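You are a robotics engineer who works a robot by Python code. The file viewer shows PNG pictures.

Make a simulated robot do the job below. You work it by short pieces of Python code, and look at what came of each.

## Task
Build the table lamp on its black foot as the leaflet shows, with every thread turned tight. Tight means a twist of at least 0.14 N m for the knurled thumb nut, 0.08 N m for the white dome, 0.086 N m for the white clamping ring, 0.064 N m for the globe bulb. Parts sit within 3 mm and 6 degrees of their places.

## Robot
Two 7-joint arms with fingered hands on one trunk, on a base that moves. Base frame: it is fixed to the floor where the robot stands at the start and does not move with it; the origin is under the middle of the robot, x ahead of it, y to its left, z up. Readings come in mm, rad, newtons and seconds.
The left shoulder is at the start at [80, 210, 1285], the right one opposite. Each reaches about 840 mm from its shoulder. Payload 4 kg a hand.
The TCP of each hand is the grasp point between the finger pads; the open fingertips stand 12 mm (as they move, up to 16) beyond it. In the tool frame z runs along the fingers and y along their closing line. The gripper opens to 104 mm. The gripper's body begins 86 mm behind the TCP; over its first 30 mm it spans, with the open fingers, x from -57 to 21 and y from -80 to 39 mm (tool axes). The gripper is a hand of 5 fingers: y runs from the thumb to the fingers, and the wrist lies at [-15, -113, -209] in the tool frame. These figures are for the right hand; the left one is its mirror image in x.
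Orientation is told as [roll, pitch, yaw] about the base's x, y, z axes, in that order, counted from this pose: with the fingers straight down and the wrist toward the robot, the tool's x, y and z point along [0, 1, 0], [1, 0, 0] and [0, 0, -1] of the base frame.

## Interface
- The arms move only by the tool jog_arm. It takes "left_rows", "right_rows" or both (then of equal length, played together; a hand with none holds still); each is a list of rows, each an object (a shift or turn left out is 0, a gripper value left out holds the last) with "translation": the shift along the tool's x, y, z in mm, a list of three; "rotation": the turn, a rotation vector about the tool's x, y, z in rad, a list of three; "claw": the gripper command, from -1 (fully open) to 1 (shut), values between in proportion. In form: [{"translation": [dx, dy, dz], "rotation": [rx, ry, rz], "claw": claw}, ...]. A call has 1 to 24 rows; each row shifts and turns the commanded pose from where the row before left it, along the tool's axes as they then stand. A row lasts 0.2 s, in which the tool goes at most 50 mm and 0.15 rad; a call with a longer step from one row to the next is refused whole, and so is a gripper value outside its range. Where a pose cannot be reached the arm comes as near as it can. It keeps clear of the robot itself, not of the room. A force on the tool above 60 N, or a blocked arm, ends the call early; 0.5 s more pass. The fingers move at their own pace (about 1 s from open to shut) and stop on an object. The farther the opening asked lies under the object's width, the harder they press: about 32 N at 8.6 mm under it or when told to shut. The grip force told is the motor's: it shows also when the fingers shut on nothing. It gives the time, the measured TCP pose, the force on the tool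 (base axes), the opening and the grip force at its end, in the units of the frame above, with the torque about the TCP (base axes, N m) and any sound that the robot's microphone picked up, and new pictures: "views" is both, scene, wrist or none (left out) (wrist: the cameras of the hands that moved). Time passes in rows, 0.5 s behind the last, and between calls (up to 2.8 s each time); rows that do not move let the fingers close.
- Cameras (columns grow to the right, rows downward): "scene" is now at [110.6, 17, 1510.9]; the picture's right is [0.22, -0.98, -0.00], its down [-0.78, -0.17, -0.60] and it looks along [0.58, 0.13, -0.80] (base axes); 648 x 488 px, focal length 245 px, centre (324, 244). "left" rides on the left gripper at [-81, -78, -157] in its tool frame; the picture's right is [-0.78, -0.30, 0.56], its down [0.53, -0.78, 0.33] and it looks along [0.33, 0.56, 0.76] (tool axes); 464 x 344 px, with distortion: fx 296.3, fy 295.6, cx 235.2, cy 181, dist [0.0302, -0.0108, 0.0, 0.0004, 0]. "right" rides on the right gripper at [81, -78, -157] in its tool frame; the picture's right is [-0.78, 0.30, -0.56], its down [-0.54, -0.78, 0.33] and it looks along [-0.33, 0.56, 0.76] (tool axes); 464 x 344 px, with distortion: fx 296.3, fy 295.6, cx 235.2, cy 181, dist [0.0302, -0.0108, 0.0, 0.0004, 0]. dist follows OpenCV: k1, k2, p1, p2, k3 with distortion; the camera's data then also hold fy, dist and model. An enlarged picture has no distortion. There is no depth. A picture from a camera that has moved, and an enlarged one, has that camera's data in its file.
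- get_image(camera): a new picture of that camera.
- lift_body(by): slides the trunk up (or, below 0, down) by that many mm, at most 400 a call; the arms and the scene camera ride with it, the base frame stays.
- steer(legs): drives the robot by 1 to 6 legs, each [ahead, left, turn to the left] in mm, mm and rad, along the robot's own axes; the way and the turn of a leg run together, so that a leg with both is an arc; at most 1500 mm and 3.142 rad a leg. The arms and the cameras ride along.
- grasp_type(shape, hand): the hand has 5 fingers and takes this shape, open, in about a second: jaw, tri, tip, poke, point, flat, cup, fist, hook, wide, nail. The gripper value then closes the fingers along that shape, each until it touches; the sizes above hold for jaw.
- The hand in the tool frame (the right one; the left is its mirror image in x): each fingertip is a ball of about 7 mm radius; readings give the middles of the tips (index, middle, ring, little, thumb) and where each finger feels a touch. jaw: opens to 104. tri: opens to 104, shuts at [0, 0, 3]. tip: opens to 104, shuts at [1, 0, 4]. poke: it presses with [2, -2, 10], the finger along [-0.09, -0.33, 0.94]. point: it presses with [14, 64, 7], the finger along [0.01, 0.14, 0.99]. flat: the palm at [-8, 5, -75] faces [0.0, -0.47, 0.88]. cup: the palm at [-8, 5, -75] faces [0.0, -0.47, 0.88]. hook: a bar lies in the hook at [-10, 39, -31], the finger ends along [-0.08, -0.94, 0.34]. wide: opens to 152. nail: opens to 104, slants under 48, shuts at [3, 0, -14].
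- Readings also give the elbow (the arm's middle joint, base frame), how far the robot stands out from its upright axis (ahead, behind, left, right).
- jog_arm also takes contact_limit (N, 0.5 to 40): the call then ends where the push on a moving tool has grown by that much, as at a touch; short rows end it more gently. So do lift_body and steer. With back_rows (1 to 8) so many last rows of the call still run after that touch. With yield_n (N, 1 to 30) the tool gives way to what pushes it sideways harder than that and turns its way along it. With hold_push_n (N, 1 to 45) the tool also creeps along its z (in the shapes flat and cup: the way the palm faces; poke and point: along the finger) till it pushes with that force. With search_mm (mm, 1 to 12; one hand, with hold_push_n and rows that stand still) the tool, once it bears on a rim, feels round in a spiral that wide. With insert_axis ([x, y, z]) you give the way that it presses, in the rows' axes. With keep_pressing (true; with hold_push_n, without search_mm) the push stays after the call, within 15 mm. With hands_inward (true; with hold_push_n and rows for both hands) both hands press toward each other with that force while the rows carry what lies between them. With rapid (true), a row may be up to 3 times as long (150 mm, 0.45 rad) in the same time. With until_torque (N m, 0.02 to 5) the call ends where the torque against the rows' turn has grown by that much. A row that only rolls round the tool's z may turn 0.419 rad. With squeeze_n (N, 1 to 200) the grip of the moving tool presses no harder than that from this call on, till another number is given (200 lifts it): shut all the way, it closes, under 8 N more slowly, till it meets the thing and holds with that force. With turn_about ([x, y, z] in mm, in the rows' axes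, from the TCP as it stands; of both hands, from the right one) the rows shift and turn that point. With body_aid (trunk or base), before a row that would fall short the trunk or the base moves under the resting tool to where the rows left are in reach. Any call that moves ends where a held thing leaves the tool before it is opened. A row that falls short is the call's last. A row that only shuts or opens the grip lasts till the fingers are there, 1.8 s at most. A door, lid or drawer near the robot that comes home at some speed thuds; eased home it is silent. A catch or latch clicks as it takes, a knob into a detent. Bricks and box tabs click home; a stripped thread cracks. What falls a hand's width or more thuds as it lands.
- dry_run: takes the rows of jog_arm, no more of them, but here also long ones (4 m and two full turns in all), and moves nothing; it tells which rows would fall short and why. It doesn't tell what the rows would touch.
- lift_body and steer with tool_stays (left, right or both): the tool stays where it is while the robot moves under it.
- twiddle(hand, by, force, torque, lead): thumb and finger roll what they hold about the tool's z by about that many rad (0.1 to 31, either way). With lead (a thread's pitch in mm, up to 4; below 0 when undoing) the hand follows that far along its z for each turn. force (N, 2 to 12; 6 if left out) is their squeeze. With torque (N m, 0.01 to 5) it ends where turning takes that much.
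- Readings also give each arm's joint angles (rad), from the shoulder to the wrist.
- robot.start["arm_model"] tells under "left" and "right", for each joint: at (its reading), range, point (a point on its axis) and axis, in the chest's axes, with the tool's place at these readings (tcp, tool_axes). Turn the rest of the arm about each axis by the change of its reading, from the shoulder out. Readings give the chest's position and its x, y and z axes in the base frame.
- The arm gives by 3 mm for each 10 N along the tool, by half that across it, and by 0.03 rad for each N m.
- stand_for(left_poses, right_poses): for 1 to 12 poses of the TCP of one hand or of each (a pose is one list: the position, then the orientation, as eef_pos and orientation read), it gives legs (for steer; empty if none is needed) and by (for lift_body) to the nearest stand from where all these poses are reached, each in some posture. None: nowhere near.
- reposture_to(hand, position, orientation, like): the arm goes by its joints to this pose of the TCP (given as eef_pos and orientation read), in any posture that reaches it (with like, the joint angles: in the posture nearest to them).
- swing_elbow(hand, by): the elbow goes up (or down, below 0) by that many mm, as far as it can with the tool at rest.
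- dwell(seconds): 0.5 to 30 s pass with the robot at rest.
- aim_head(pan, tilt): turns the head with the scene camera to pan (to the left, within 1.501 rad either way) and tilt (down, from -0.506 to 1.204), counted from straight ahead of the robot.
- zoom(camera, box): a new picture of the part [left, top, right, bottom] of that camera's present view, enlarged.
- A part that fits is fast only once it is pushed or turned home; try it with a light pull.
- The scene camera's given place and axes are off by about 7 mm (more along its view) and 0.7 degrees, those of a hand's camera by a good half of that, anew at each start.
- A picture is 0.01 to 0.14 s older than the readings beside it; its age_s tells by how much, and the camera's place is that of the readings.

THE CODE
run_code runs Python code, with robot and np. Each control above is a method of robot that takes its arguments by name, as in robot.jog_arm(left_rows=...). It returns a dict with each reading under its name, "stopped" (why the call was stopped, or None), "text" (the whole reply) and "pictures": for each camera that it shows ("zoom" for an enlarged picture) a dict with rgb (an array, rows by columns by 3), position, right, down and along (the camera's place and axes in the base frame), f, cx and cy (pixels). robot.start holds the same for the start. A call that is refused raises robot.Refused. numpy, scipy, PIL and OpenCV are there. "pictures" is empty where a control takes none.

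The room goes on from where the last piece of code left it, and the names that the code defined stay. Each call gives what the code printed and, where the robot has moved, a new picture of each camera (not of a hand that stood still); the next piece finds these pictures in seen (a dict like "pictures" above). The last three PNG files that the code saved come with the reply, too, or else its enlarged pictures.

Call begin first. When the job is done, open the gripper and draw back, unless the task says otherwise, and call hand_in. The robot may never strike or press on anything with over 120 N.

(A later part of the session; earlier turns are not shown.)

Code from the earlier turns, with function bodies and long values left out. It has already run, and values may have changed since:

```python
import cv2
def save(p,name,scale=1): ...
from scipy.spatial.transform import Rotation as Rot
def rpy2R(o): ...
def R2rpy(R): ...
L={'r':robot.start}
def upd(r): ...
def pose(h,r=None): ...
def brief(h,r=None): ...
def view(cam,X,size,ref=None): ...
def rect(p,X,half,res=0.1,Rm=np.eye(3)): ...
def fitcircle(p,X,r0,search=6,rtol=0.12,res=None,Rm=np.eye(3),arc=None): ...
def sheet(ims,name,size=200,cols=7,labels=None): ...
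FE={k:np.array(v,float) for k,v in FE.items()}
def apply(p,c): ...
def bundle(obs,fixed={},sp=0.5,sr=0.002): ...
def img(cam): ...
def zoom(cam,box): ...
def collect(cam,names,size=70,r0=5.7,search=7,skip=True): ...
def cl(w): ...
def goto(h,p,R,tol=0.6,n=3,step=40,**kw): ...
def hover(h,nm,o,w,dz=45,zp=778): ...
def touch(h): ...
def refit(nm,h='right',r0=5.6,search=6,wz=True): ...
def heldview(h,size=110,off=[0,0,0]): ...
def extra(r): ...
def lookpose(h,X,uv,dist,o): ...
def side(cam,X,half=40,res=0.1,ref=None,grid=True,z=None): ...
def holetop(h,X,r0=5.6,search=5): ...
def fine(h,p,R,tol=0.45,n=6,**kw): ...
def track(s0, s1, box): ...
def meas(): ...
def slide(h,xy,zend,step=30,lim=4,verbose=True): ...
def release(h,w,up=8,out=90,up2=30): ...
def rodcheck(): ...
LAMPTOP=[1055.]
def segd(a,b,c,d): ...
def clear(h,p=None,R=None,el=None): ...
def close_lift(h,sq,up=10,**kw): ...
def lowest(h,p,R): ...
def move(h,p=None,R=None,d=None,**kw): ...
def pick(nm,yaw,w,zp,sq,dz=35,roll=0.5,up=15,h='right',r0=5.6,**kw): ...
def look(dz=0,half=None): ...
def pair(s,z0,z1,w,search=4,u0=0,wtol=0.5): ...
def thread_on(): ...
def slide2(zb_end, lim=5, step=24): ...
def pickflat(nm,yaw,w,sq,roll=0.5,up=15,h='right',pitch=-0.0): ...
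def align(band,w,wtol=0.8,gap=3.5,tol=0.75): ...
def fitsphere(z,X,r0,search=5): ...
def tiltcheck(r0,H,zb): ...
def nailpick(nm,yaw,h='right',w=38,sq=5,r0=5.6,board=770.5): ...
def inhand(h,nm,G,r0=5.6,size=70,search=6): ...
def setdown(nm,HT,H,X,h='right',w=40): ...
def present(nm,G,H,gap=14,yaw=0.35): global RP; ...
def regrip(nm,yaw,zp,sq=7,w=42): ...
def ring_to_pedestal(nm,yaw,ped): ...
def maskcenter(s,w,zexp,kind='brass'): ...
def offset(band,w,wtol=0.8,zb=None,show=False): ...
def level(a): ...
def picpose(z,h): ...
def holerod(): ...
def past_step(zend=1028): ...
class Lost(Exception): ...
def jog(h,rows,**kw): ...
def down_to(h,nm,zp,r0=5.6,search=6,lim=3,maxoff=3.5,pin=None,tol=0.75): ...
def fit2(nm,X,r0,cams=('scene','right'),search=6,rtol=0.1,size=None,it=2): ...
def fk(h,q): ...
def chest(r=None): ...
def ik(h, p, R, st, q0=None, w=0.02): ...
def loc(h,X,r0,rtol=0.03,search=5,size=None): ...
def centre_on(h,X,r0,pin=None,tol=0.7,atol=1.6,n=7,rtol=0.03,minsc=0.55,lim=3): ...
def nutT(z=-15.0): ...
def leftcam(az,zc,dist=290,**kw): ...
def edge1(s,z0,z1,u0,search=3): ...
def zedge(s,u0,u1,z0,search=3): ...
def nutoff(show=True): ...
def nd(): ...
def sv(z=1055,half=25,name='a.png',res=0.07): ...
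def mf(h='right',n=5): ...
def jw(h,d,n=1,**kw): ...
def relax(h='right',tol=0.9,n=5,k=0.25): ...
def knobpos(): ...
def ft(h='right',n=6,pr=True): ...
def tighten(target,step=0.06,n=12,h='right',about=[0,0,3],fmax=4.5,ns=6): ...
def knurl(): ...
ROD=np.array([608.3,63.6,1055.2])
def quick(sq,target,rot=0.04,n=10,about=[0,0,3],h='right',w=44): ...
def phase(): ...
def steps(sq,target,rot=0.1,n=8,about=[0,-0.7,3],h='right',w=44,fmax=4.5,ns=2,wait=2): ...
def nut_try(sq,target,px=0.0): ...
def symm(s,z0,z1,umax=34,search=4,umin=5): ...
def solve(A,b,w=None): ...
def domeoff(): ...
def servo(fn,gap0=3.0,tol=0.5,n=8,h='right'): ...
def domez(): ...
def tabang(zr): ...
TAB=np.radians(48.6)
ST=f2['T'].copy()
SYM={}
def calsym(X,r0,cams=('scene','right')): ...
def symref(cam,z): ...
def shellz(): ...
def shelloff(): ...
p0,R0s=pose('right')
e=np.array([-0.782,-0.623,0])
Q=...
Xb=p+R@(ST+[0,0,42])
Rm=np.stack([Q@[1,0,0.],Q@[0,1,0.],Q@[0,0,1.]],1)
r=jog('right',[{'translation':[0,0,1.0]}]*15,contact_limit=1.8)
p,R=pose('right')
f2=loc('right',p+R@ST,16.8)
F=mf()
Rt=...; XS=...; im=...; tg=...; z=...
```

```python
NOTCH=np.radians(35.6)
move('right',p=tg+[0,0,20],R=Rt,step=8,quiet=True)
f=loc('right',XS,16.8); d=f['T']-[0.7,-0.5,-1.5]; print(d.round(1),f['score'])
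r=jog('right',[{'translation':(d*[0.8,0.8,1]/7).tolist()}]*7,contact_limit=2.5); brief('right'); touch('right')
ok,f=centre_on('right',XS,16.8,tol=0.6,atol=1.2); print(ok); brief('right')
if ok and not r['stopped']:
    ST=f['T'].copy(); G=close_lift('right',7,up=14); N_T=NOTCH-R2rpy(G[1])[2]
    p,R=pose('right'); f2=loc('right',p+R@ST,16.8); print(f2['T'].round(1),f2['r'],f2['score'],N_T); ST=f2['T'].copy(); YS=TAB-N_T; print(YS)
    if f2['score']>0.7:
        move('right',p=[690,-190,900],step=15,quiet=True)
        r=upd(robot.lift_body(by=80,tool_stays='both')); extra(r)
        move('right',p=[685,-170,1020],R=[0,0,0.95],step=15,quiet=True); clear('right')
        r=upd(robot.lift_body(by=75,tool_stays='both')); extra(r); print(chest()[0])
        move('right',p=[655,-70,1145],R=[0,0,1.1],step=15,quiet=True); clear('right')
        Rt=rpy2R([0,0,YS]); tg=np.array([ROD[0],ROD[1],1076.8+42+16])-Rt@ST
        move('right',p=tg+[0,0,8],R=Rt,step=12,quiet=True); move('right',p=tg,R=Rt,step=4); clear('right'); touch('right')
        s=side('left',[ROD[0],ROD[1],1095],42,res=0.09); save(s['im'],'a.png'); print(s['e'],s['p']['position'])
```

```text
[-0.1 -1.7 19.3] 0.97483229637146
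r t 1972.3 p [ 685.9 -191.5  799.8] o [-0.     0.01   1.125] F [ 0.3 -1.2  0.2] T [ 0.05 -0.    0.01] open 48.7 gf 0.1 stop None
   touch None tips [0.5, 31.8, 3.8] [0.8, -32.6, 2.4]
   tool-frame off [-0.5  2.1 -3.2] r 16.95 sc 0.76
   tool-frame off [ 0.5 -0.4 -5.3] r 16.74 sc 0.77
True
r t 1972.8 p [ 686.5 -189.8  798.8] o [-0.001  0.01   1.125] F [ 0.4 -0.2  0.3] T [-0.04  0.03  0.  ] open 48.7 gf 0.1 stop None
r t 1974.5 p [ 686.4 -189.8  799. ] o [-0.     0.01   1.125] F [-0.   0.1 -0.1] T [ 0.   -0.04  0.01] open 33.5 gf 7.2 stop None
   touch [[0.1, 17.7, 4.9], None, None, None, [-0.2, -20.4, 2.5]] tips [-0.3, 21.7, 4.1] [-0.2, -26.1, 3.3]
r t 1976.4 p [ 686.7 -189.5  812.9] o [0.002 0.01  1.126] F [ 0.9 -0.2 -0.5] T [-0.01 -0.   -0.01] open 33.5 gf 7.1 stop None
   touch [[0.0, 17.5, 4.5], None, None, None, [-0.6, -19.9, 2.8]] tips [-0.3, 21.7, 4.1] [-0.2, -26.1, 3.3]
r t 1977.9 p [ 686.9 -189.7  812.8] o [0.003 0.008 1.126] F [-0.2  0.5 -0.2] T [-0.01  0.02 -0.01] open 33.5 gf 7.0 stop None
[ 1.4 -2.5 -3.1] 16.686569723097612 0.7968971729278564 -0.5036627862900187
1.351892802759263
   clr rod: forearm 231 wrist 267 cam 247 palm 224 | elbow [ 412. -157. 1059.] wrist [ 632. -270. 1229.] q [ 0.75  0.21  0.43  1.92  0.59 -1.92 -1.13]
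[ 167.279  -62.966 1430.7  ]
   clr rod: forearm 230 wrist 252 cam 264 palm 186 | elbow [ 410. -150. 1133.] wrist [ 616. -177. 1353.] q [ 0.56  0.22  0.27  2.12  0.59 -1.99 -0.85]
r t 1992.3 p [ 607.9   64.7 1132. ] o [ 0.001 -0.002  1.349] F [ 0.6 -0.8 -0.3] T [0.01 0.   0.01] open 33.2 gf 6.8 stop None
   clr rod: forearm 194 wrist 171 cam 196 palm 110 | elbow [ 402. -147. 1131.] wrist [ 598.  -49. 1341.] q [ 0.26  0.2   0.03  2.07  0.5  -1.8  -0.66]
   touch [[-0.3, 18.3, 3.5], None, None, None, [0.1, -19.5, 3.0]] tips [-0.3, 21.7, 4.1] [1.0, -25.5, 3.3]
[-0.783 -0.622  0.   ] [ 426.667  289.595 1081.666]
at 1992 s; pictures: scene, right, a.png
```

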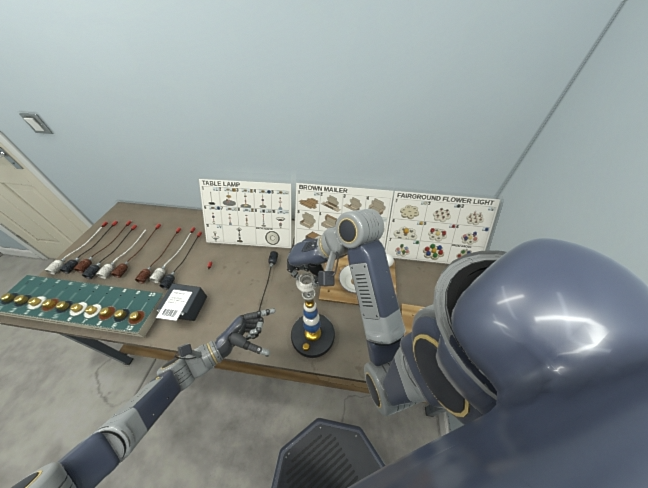

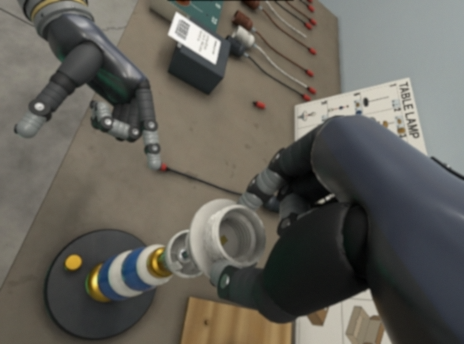

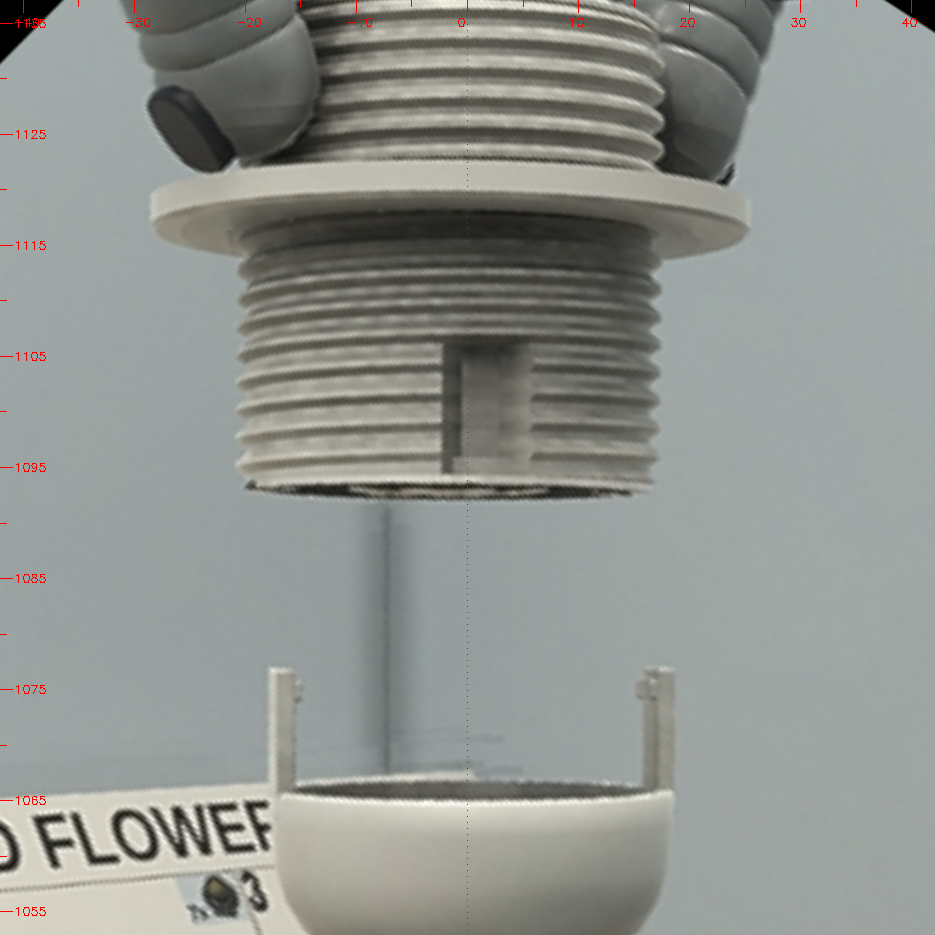

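```python
def zlow(s,u0,u1,z0,th=14):
    n,res=s['n'],s['res']; col=s['raw'][:,int(n+u0/res):int(n+u1/res)].astype(float).mean(1); i=int(n-(z0-s['X'][2])/res); bg=col[i:i+10].mean(0)
    while i>0 and np.linalg.norm(col[i]-bg)<th: i-=1
    return s['X'][2]+(n-i)*res
def shelloff():
    p,R=pose('right')
    s=side('left',[ROD[0],ROD[1],round(min(p[2]-34,1090))],33,res=0.07)
    ur=pair(s,1060.5,1063.5,35.8)[0]; zb=zlow(s,7,11,1071)+0.1
    l=pair(s,zb+13,zb+20,37.3,u0=ur,wtol=0.6)[0]-ur; lf=pair(s,zb+23.2,zb+25.2,54.0,u0=ur,wtol=0.6)[0]-ur
    A=[s['e']]; b=[(l+lf)/2-0.05]; w=[1.0]; vis=[]; txt=''
    for cam in ('scene','right'):
        z=view(cam,[ROD[0],ROD[1],1055],230 if cam=='scene' else 210); u,c,e=symref(cam,z)
        f=fitcircle(z,[ROD[0],ROD[1],zb+42],16.65,search=5,rtol=0.015,res=0.12); vis.append(f['vis'])
        A.append(e); b.append((f['X']-ROD)@e-u); w.append(1.0 if f['score']>0.5 and c>0.5 else 0.01); txt+=' %s %.2f (sc %.2f)'%(cam,b[-1],f['score'])
    d,res=solve(A,b,w); print('  d',d.round(2),'gap %.1f left %.2f flange %.2f'%(zb-1076.7,l,lf),txt,'res',res.round(2))
    h_=s['im'].shape[0]//2; save(np.hstack([s['im'][:2*h_],np.vstack([cv2.resize(i,(h_,h_)) for i in vis])]),'a.png')
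    return d,zb-1076.7
def shellz():
    s=side('left',[ROD[0],ROD[1],1080],32,res=0.07); save(s['im'],'a.png'); zb=zlow(s,7,11,1067.8); ur=pair(s,1060,1063,35.8)[0]; lf=pair(s,zb+23.2,zb+25.2,54.0,u0=ur,wtol=0.8)[0]-ur
    print('   bottom z %.1f lateral %.2f'%(zb,lf)); return zb
ok=servo(shelloff,gap0=2.0,tol=0.35,n=14); print(ok); brief('right')
if ok:
    for i in range(9):
        jog('right',[{'translation':[0,0,0.5]}]*2); F=mf(n=3); zb=shellz()
        if F[2]>6 or np.hypot(*F[:2])>3.5: break
touch('right'); brief('right')
```

```text
d [1.04 1.39] gap 15.6 left -1.48 flange -1.72  scene -1.16 (sc 0.76) right -0.59 (sc 0.71) res [-0.02  0.1  -0.09]
  d [-0.42  0.43] gap 4.1 left 0.11 flange 0.11  scene -0.53 (sc 0.72) right -0.58 (sc 0.73) res [ 0. -0.  0.]
  d [-0.44  0.46] gap 3.9 left 0.14 flange 0.08  scene -0.59 (sc 0.73) right -0.59 (sc 0.73) res [-0.01  0.03 -0.03]
  d [-0.05 -0.3 ] gap 3.8 left 0.26 flange 0.32  scene 0.23 (sc 0.74) right 0.27 (sc 0.76) res [-0.01  0.04 -0.04]
True
r t 1994.2 p [ 606.6   63.5 1119.5] o [ 0.001 -0.002  1.349] F [0.  0.1 0.4] T [ 0.02 -0.02  0.01] open 33.3 gf 7.4 stop None
   mean F [ 0.08 -0.07 -0.37] p [ 608.6   62.1 1118.9]
   bottom z 1079.3 lateral 0.14
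   mean F [-0.08 -0.2  -0.53] p [ 606.9   63.2 1117.4]
   bottom z 1078.0 lateral 0.74
   mean F [ 0.07  0.12 -0.64] p [ 606.9   63.2 1117.4]
   bottom z 1078.0 lateral 0.71
   mean F [ 0.08 -0.04 -0.12] p [ 608.5   62.9 1116.5]
   bottom z 1076.6 lateral 0.44
   mean F [-0.04 -0.18  0.37] p [ 607.5   63.6 1114.9]
   bottom z 1075.7 lateral 0.11
   mean F [0.33 0.62 2.43] p [ 607.9   63.5 1113.7]
   bottom z 1074.9 lateral 0.17
   mean F [0.25 1.29 2.07] p [ 607.8   63.5 1113.6]
   bottom z 1074.8 lateral 0.17
   mean F [0.24 1.25 3.34] p [ 607.9   63.5 1113. ]
   bottom z 1074.0 lateral 0.44
   mean F [0.19 1.78 5.17] p [ 607.5   62.4 1111.4]
   bottom z 1072.2 lateral 0.08
   touch [[1.6, 19.5, 6.4], None, None, None, [0.3, -19.8, 2.7]] tips [0.0, 22.9, 3.6] [0.3, -25.5, 2.7]
r t 2005.8 p [ 607.5   62.4 1111.4] o [-0.003  0.001  1.35 ] F [-0.3  1.3  6.1] T [ 0.01 -0.03 -0.03] open 32.8 gf 6.9 stop None
at 2006 s; pictures: scene, right, a.png
```

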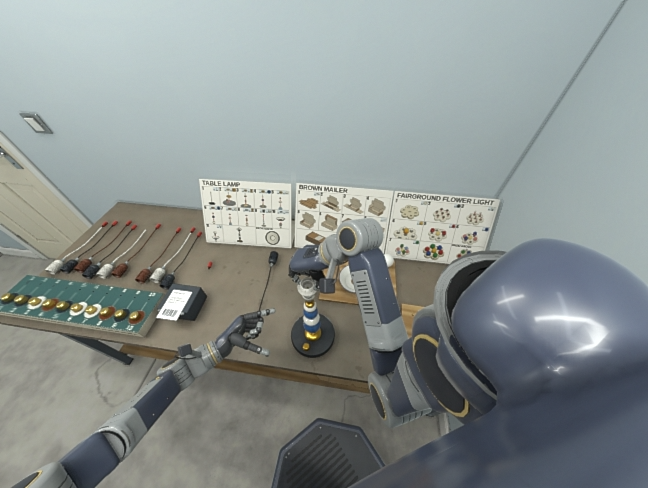

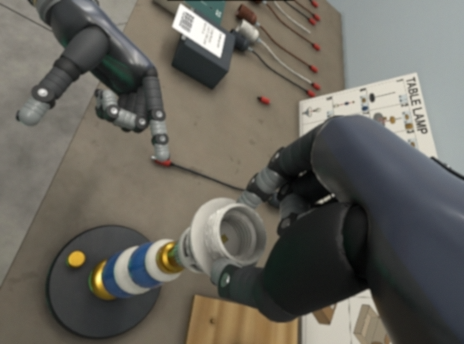

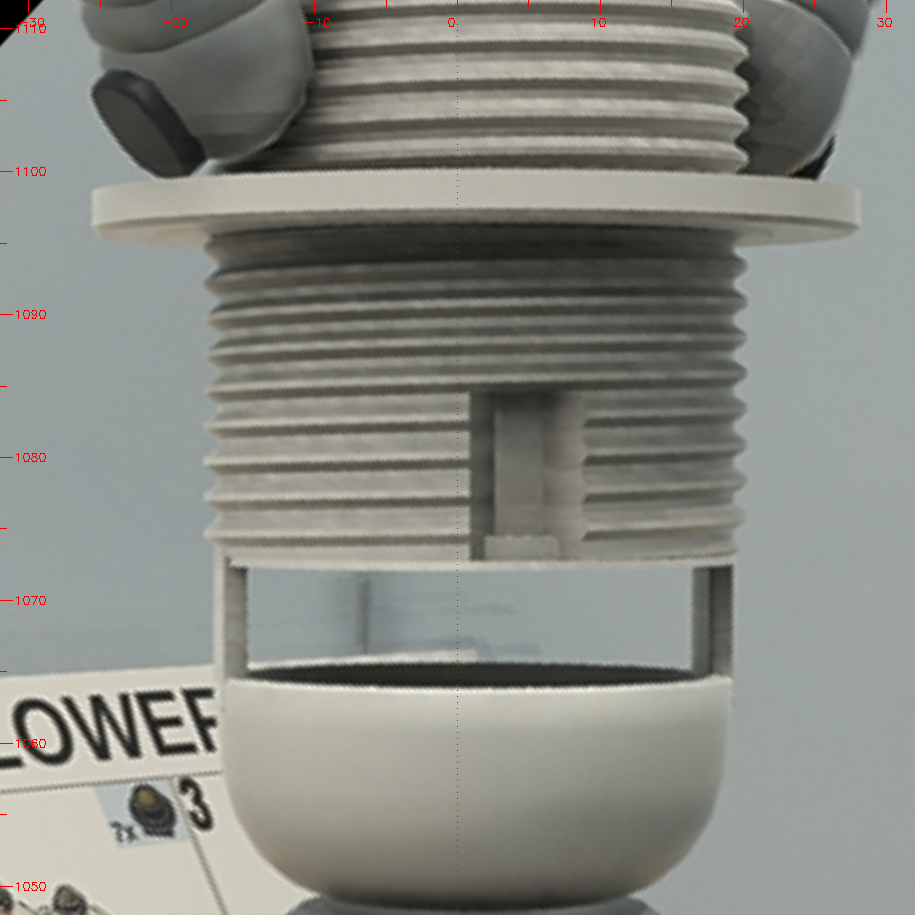

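```python
for i in range(14):
    jog('right',[{'translation':[0,0,0.5]}]*2); F=mf(n=3)
    s=side('left',[ROD[0],ROD[1],1076],32,res=0.07); save(s['im'],'a.png'); print('   slot top z %.1f'%zedge(s,3,6,pose('right')[0][2]-26.5,2.5),[t for t in L['r']['right_touch'] if t])
    if F[2]>16 or np.hypot(*F[:2])>4: break
brief('right')
```

```text
mean F [0.31 1.33 6.06] p [ 607.3   62.6 1111.2]
   slot top z 1085.0 [[0.4, 20.1, 5.8], [0.0, -19.1, 3.1]]
   mean F [-0.14  1.18  6.84] p [ 606.8   64.4 1111.6]
   slot top z 1084.2 [[1.2, 20.0, 6.0], [0.5, -18.3, 3.0]]
   mean F [0.36 1.69 6.81] p [ 606.4   63.5 1110.6]
   slot top z 1083.1 [[1.2, 20.2, 5.9], [-0.2, -19.9, 3.0]]
   mean F [-0.14  0.66  7.9 ] p [ 606.6   63.8 1110.3]
   slot top z 1082.9 [[1.1, 20.0, 5.9], [0.2, -21.7, 3.8]]
   mean F [0.15 1.13 9.7 ] p [ 607.8   62.1 1109.3]
   slot top z 1082.6 [[2.3, 21.3, 7.2], [-0.4, -20.2, 3.7]]
   mean F [ 0.28  0.72 10.12] p [ 607.9   62.5 1109.2]
   slot top z 1082.3 [[1.7, 20.2, 7.1], [-0.2, -21.6, 5.1]]
   mean F [-0.46 -0.02 11.99] p [ 606.1   63.7 1109.8]
   slot top z 1081.7 [[1.7, 19.5, 7.3], [-0.4, -22.3, 6.4]]
   mean F [-0.16 -0.18 13.94] p [ 606.    63.8 1109.4]
   slot top z 1081.2 [[1.8, 20.5, 8.4], [0.4, -23.0, 5.5]]
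   mean F [-0.24  0.8  14.24] p [ 605.9   63.6 1109.4]
   slot top z 1081.2 [[1.7, 21.1, 9.0], [0.0, -23.0, 5.5]]
   mean F [-1.35 -0.52 16.36] p [ 607.1   64.4 1107.9]
   slot top z 1081.5 [[1.6, 21.0, 8.1], [0.9, -22.1, 5.6]]
r t 2018.2 p [ 607.1   64.4 1107.9] o [-0.006 -0.003  1.349] F [-1.3 -1.3 16.3] T [-0.03  0.    0.04] open 34.3 gf 7.1 stop None
at 2018 s; pictures: scene, right, a.png
```

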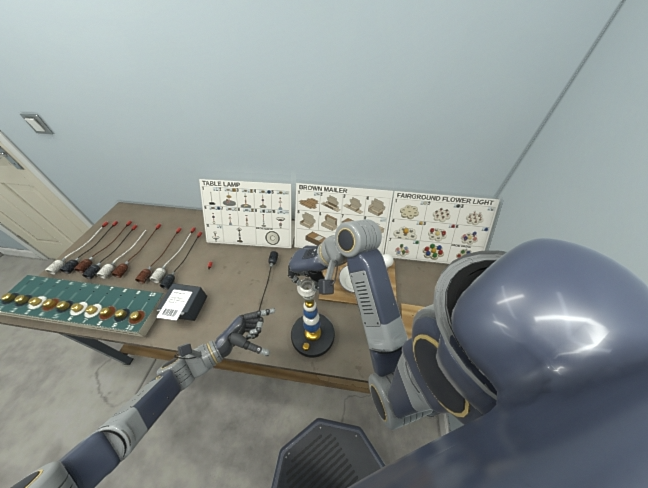

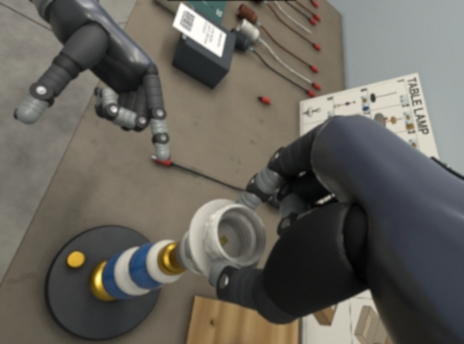

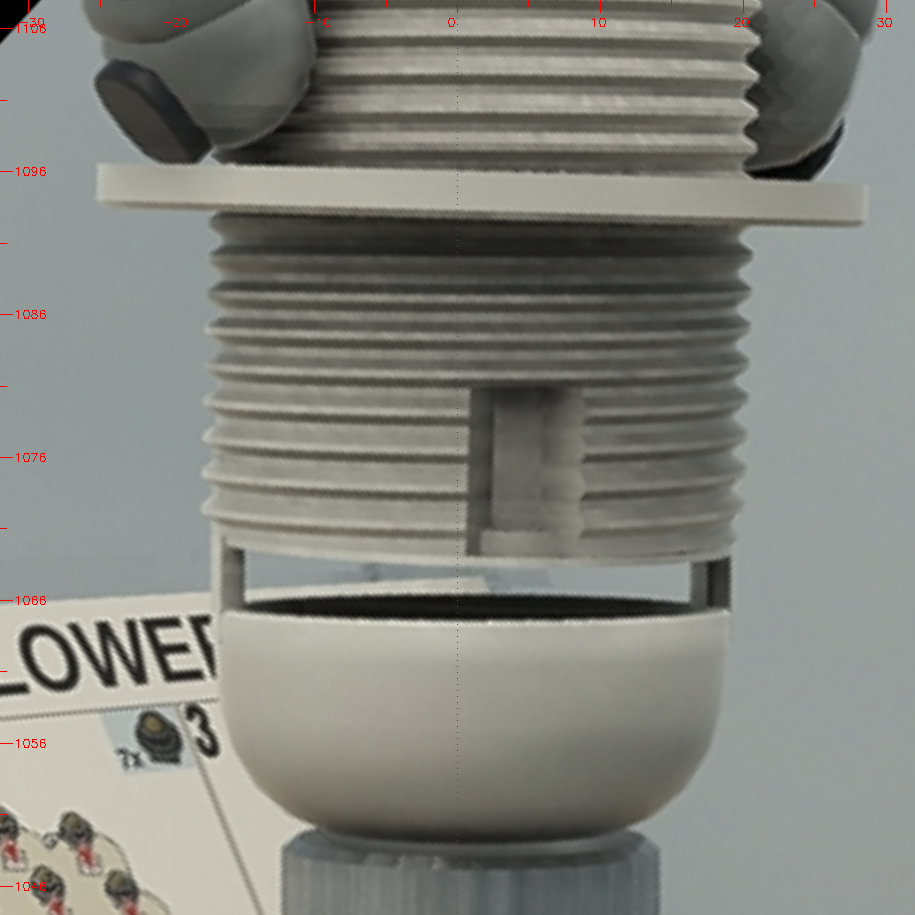

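```python
jw('right',[1.3,-0.3,0],n=2); mf(n=3); ims=[]
for i in range(8):
    r=jog('right',[{'translation':[0,0,0.5]}]*2); F=mf(n=3)
    s=side('left',[ROD[0],ROD[1],1076],32,res=0.07); save(s['im'],'a.png'); print('   slot top z %.1f'%zedge(s,3,6,pose('right')[0][2]-26.8,2.5),[t for t in L['r']['right_touch'] if t],L['r']['right_opening'])
    if F[2]>24 or np.hypot(*F[:2])>4 or L['r']['right_opening']>38: break
brief('right')
```

```text
mean F [-2.33 -0.7  16.05] p [ 608.2   62.4 1109.2]
   mean F [-1.49  0.35 18.29] p [ 608.5   62.3 1108.9]
   slot top z 1081.6 [[2.2, 20.1, 9.2], [-0.4, -24.7, 7.1]] 34.5
  >> heard: snap
   mean F [-1.1   0.15 17.18] p [ 607.4   64.6 1105.4]
   slot top z 1078.5 [[2.7, 19.4, 7.4], [0.1, -23.2, 6.0]] 34.2
   mean F [-0.47  0.48 14.68] p [ 607.1   64.5 1104.9]
   slot top z 1077.8 [[2.6, 20.4, 8.1], [0.7, -23.2, 5.5]] 34.2
   mean F [-1.15  0.54 15.16] p [ 608.9   63.5 1102.5]
   slot top z 1077.6 [[2.0, 21.4, 7.8], [0.1, -23.6, 6.1]] 34.2
   mean F [-1.68 -0.21 17.56] p [ 609.1   63.6 1102.4]
   slot top z 1077.7 [[3.0, 20.4, 9.0], [-0.5, -23.3, 6.1]] 34.1
   mean F [-0.63 -0.33 20.  ] p [ 608.9   63.5 1102.4]
   slot top z 1077.6 [[3.1, 20.6, 9.8], [-0.1, -24.3, 6.5]] 34.4
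   mean F [-0.59  1.22 21.75] p [ 608.8   63.4 1102.4]
   slot top z 1078.1 [[2.7, 21.5, 8.8], [0.3, -23.8, 6.8]] 34.2
   mean F [-0.5   0.04 25.96] p [ 608.7   63.4 1102.3]
   slot top z 1078.0 [[3.1, 21.4, 9.3], [0.4, -25.4, 8.6]] 34.5
r t 2029.5 p [ 608.7   63.4 1102.3] o [-0.012 -0.008  1.346] F [-0.6  0.3 24.9] T [-0.05  0.04 -0.05] open 34.5 gf 6.5 stop None
at 2030 s; pictures: scene, right, a.png
```

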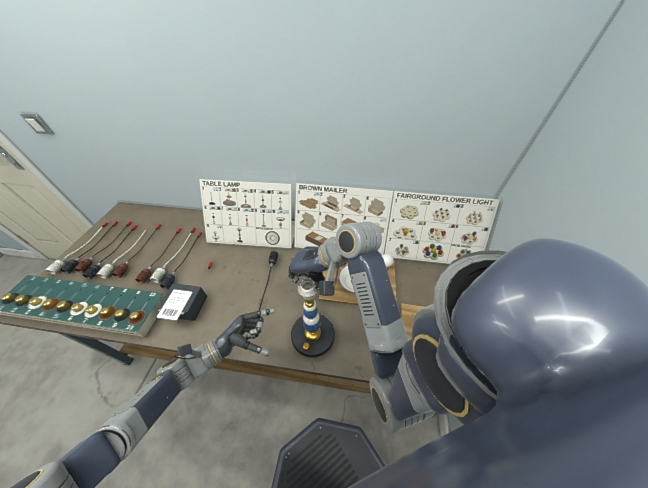

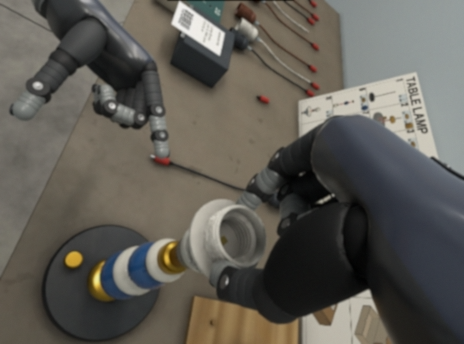

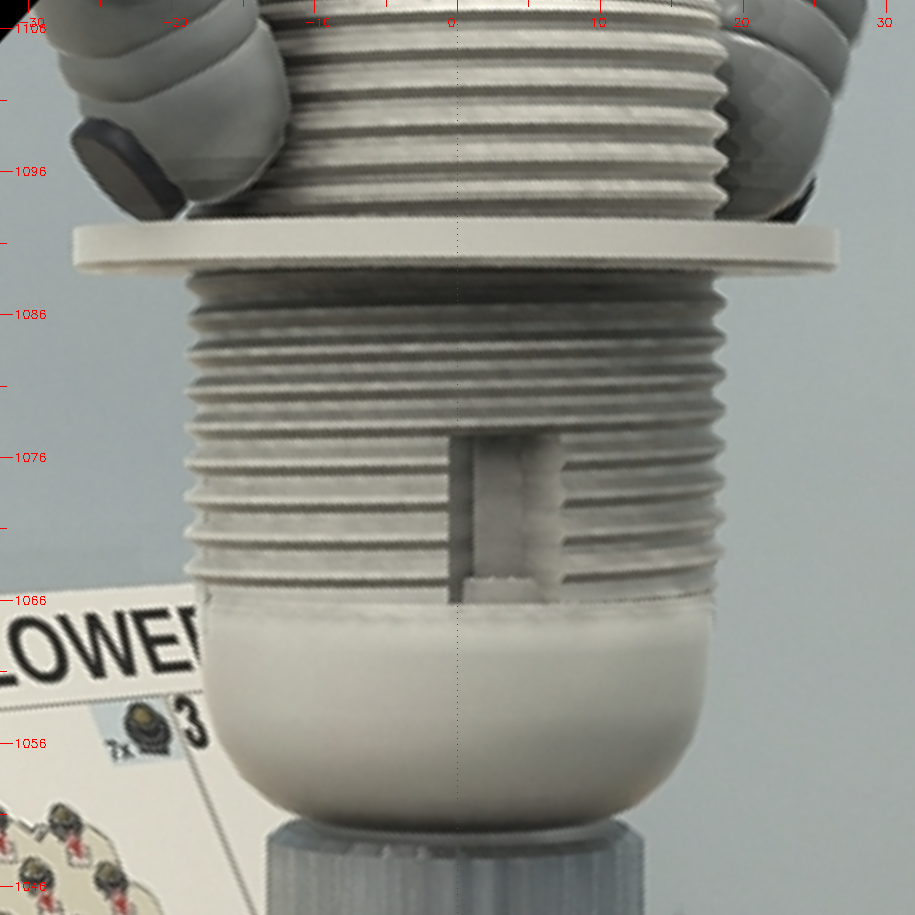

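```python
jog('right',[{'translation':[0,0,-1.5]}]*6); F=mf(n=3)
for i in range(8):
    if F[2]<-2.8: break
    jog('right',[{'translation':[0,0,-0.8]}]); F=mf(n=3)
s=side('left',[ROD[0],ROD[1],1080],36,res=0.08); a=s['im']
jog('right',[{'translation':[0,0,0.7]}]*2); jog('right',[{'claw':cl(64)}]); jw('right',[0,0,45],n=6); LAMPTOP[0]=1108
s=side('left',[ROD[0],ROD[1],1080],36,res=0.08); save(np.hstack([a,s['im']]),'a.png')
v=fit2('shelltop',[ROD[0],ROD[1],1107.5],16.7,rtol=0.02,search=4); knobpos(); calsym(FE['shelltop']*[0,0,1]+[ROD[0],ROD[1],0],16.7); print(SYM)
```

```text
mean F [-1.83  1.07  5.47] p [ 608.2   64.  1103.8]
   mean F [-1.63  1.1   5.62] p [ 608.2   64.  1103.7]
   mean F [-0.42  1.16  3.48] p [ 608.1   64.1 1103.9]
   mean F [-0.47  0.73  1.88] p [ 608.    63.9 1104. ]
   mean F [-1.46  1.3   1.44] p [ 608.3   63.9 1104.1]
   mean F [-2.59  1.07 -0.88] p [ 608.6   63.9 1104.3]
   mean F [-1.74  1.13 -3.2 ] p [ 609.8   62.6 1105.1]
shelltop [ 606.3   61.4 1110.2] [0.7, 0.7] r [np.float64(16.66), np.float64(16.51)] sc [1.0, 1.0]
   knob [552.95  74.64 800.  ] r 9.46 sc 0.98
scene sym 1.15 (0.85) ref lat 0.79 (0.99)
right sym 0.20 (0.79) ref lat 0.10 (0.99)
{'scene': np.float64(0.3641701001693223), 'right': np.float64(0.10028301738277651)}
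at 2041 s; pictures: scene, right, a.png
```

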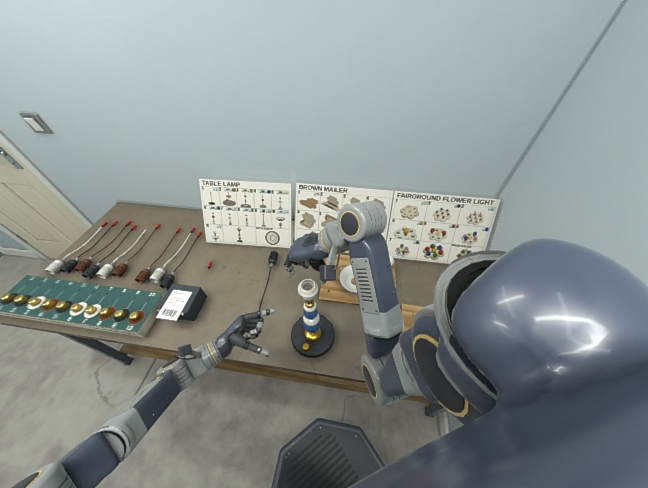

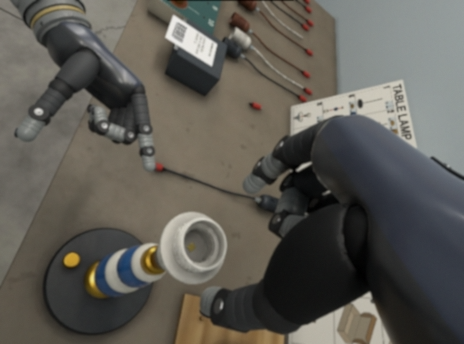

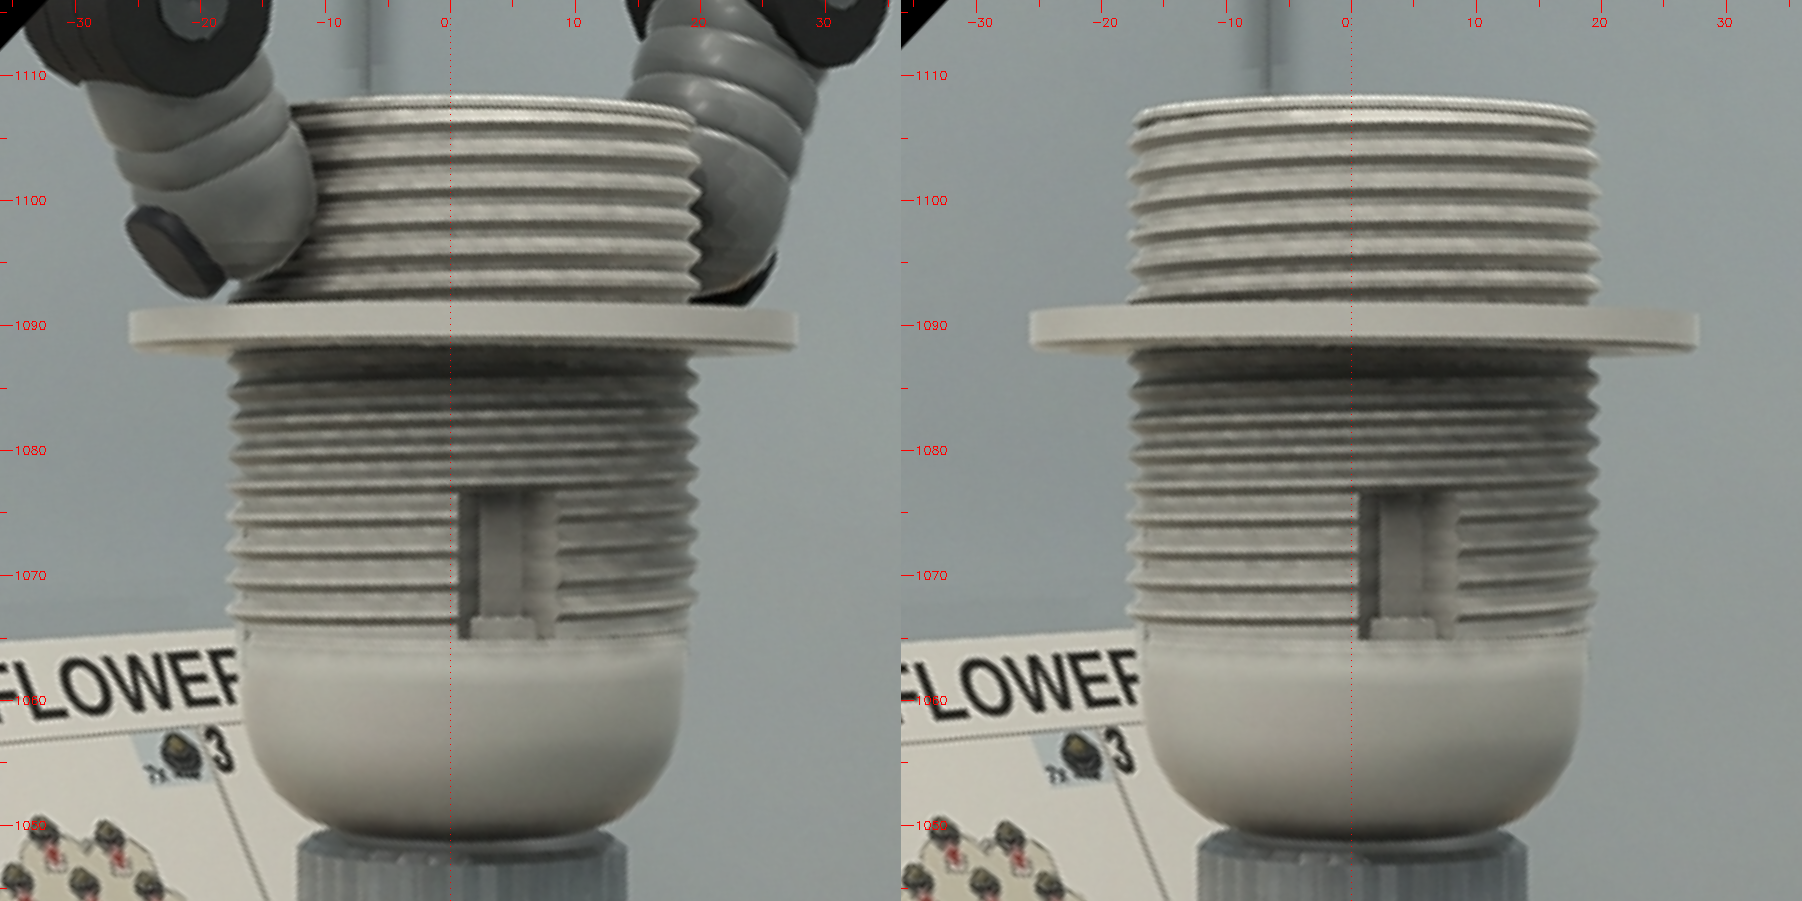

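```python
move('right',p=[660,-80,1150],R=[0,0,0.9],step=20,quiet=True)
move('right',p=[720,-190,1040],R=[0,0,0.5],step=20,quiet=True); clear('right')
r=upd(robot.lift_body(by=-100,tool_stays='both')); extra(r)
r=upd(robot.grasp_type(shape='wide',hand='right')); extra(r); print(r['right_opening'],r['right_fingertips'])
p,R=pose('right'); a=side('left',p+[0,0,40],105,res=0.24)
r=jog('right',[{'claw':-0.78}]); print(r['right_opening'],r['right_fingertips']); b=side('left',p+[0,0,40],105,res=0.24)
save(np.hstack([a['im'],b['im']]),'a.png'); print(a['e'],R[:,1])
Xh=FE['shadehole']; c=side('left',Xh+[0,0,15],85,res=0.18); save(c['im'],'b.png')
```

```text
clr rod: forearm 245 wrist 266 cam 211 palm 250 | elbow [ 369. -155. 1132.] wrist [ 627. -258. 1251.] q [ 0.68  0.08  0.43  1.85  0.45 -1.48 -0.81]
149.6 [[6.4, 81.9, -14.3], [-11.2, 76.9, -10.8], [-27.7, 77.0, -12.6], [-46.3, 69.0, -29.9], [-2.0, -82.3, -14.3]]
134.6 [[5.0, 71.3, -6.0], [-10.9, 72.1, -5.6], [-26.6, 75.1, -10.0], [-43.7, 72.3, -31.0], [0.0, -72.0, -6.1]]
[-0.853 -0.522  0.   ] [ 0.879  0.477 -0.002]
at 2051 s; pictures: scene, right, a.png, b.png
```

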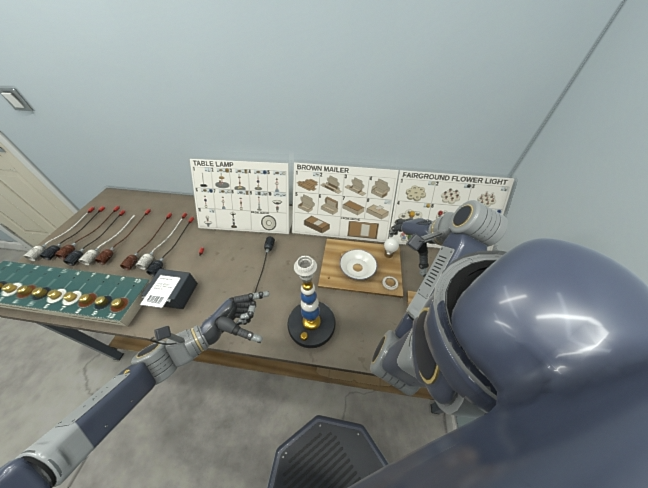

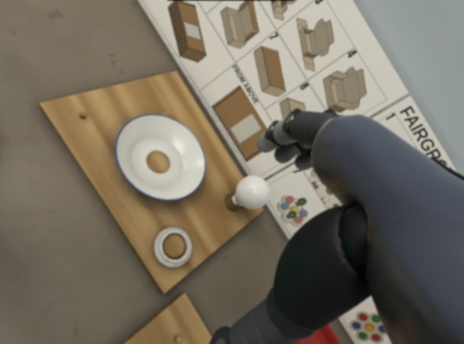

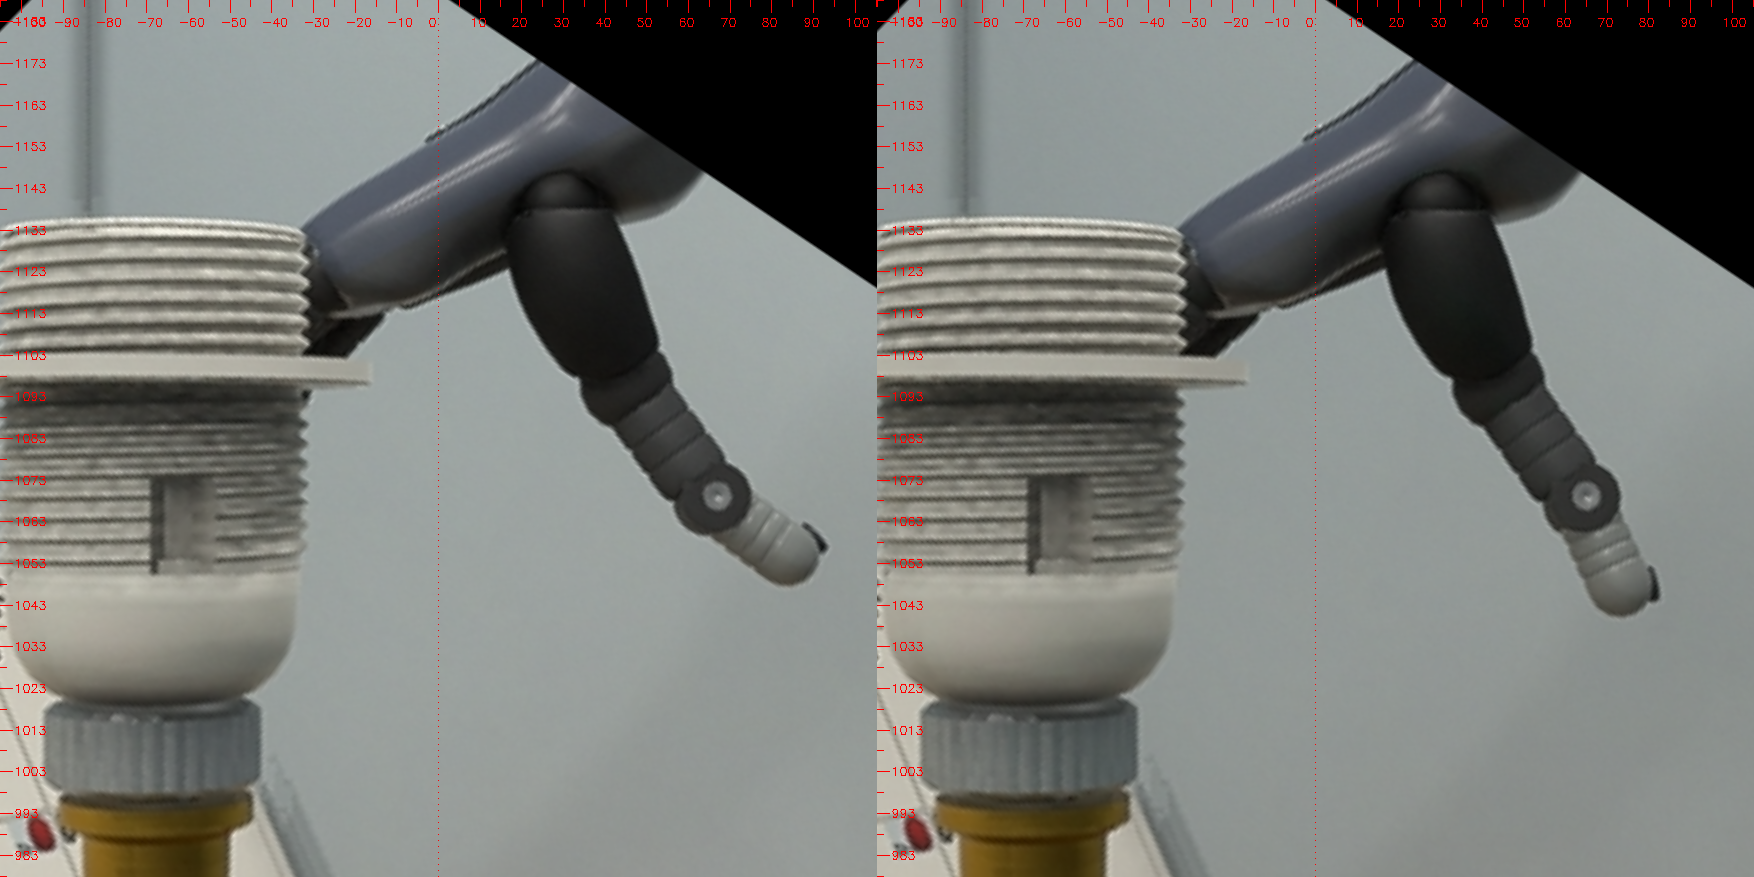

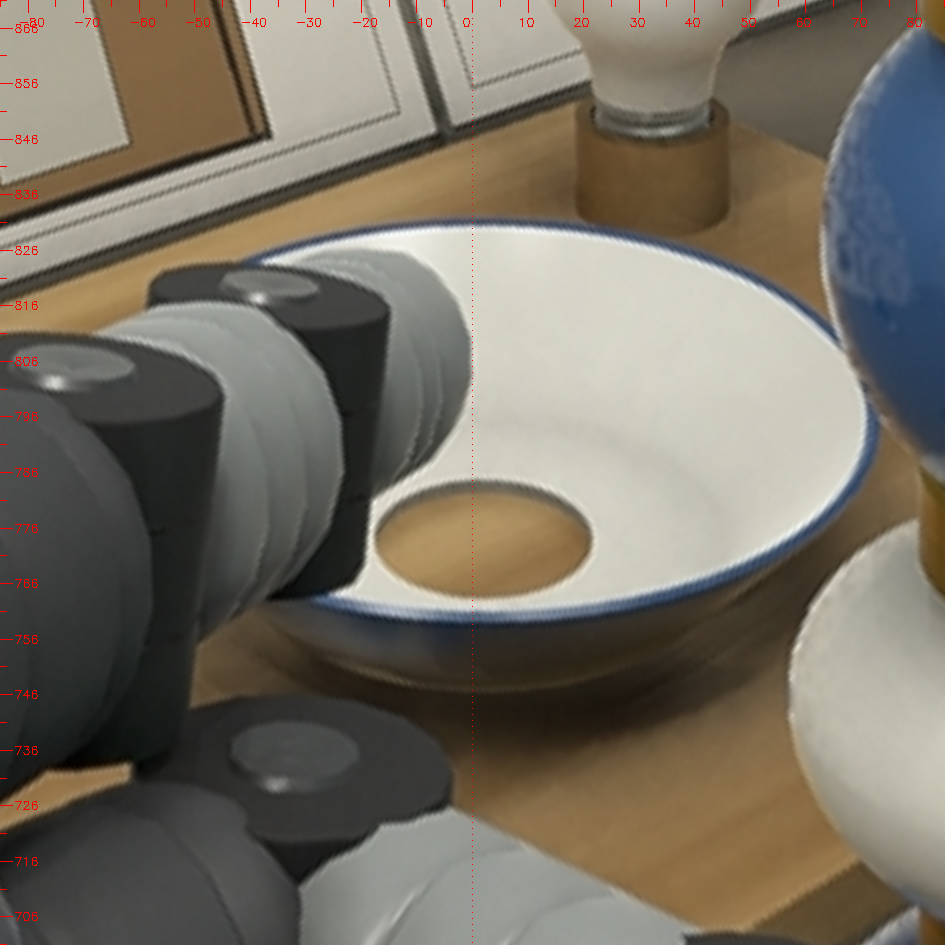

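```python
r=upd(robot.grasp_type(shape='tri',hand='right')); r=jog('right',[{'claw':cl(16)}]); print(r['right_opening'],r['right_fingertips'])
move('right',p=[790,-150,1000],R=[0,-0.85,0.5],step=20,quiet=True); clear('right')
p,R=pose('right'); a=side('left',p+[0,0,25],70,res=0.16); save(a['im'],'a.png'); print(a['e'],p)
c,_=chest()
for nm,pp,o,zts in [('pick',[798,-111,792],[0,-0.85,0.5],(1180,1230,1280)),('mid',[760,-120,1000],[0,-0.85,0.8],(1280,1330,1430)),('place',[607-63*np.cos(1.1),62-63*np.sin(1.1),1140],[0,-0.85,1.1],(1280,1350,1430)),('place',[607-63*np.cos(1.5),62-63*np.sin(1.5),1140],[0,-0.85,1.5],(1280,1350,1430))]:
    for zt in zts:
        q,e,P=ik('right',pp,rpy2R(o),(c[0],c[1],0.744,zt)); print(nm,o,zt,'err %.1f'%e,q.round(2),'el',P[3].round(0),'wr',P[5].round(0))
z=view('scene',FE['shadehole'],230)
for r0,zz in ((71,797),(69,797),(19.8,771.3),(40,771.3)):
    f=fitcircle(z,[853.3,-80.5,zz],r0,search=4,rtol=0.02 if r0>60 else 0.08,res=0.25); print(r0,f['X'].round(1),round(f['r'],2),round(f['score'],2))
```

```text
17.8 [[7.1, 12.1, 3.7], [-9.4, 12.6, 3.2], [-25.1, -7.1, -56.7], [-35.6, -8.2, -63.9], [1.0, -13.1, 1.4]]
   clr rod: forearm 261 wrist 255 cam 195 palm 245 | elbow [ 313. -159. 1036.] wrist [ 595. -274. 1053.] q [ 0.7  -0.1   0.45  1.66  1.53 -0.91 -1.52]
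[-0.769 -0.639  0.   ] [ 790.714 -150.089  999.4  ]
pick [0, -0.85, 0.5] 1180 err 0.1 [ 0.63 -0.12  0.36  1.48  1.72 -0.75 -1.78] el [ 312. -164.  885.] wr [ 602. -235.  845.]
pick [0, -0.85, 0.5] 1230 err 0.2 [ 0.67 -0.08  0.33  1.28  1.86 -0.79 -2.01] el [ 324. -162.  933.] wr [ 602. -235.  845.]
pick [0, -0.85, 0.5] 1280 err 0.2 [ 0.54 -0.01  0.49  1.05  1.97 -0.87 -2.22] el [ 344. -160.  981.] wr [ 602. -235.  845.]
mid [0, -0.85, 0.8] 1280 err 0.1 [ 0.57  0.02  0.69  1.73  1.43 -1.33 -1.37] el [ 355. -154.  980.] wr [ 609. -297. 1053.]
mid [0, -0.85, 0.8] 1330 err 0.1 [ 0.53 -0.02  0.7   1.59  1.5  -1.29 -1.54] el [ 344. -156. 1031.] wr [ 609. -297. 1053.]
mid [0, -0.85, 0.8] 1430 err 0.1 [ 0.56  0.02  0.7   1.23  1.56 -1.3  -1.89] el [ 356. -154. 1130.] wr [ 609. -297. 1053.]
place [0, -0.85, 1.1] 1280 err 0.1 [ 0.18 -0.4   0.75  2.49  1.53 -1.2  -0.89] el [ 249. -223. 1010.] wr [ 487. -208. 1193.]
place [0, -0.85, 1.1] 1350 err 0.1 [ 0.42 -0.56  0.44  2.32  1.6  -1.13 -1.28] el [ 199. -212. 1105.] wr [ 487. -208. 1193.]
place [0, -0.85, 1.1] 1430 err 0.1 [ 0.54 -0.59  0.29  2.08  1.67 -1.15 -1.6 ] el [ 186. -196. 1192.] wr [ 487. -208. 1193.]
place [0, -0.85, 1.5] 1280 err 0.1 [ 0.87  0.17  0.17  2.12  1.64 -1.81 -0.85] el [ 398. -165.  981.] wr [ 601. -233. 1193.]
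place [0, -0.85, 1.5] 1350 err 0.2 [ 0.45 -0.    0.57  2.    1.59 -1.79 -1.15] el [ 347. -159. 1050.] wr [ 601. -233. 1193.]
place [0, -0.85, 1.5] 1430 err 0.1 [-0.09 -0.2   0.96  1.8   1.67 -1.61 -1.46] el [ 306. -207. 1139.] wr [ 601. -233. 1193.]
71 [853.3 -80.5 797. ] 71.18 0.99
69 [853.5 -80.6 797. ] 68.84 1.0
19.8 [853.6 -80.6 771.3] 19.77 1.0
40 [853.5 -81.4 771.3] 43.04 0.56
at 2055 s; pictures: scene, right, a.png
```

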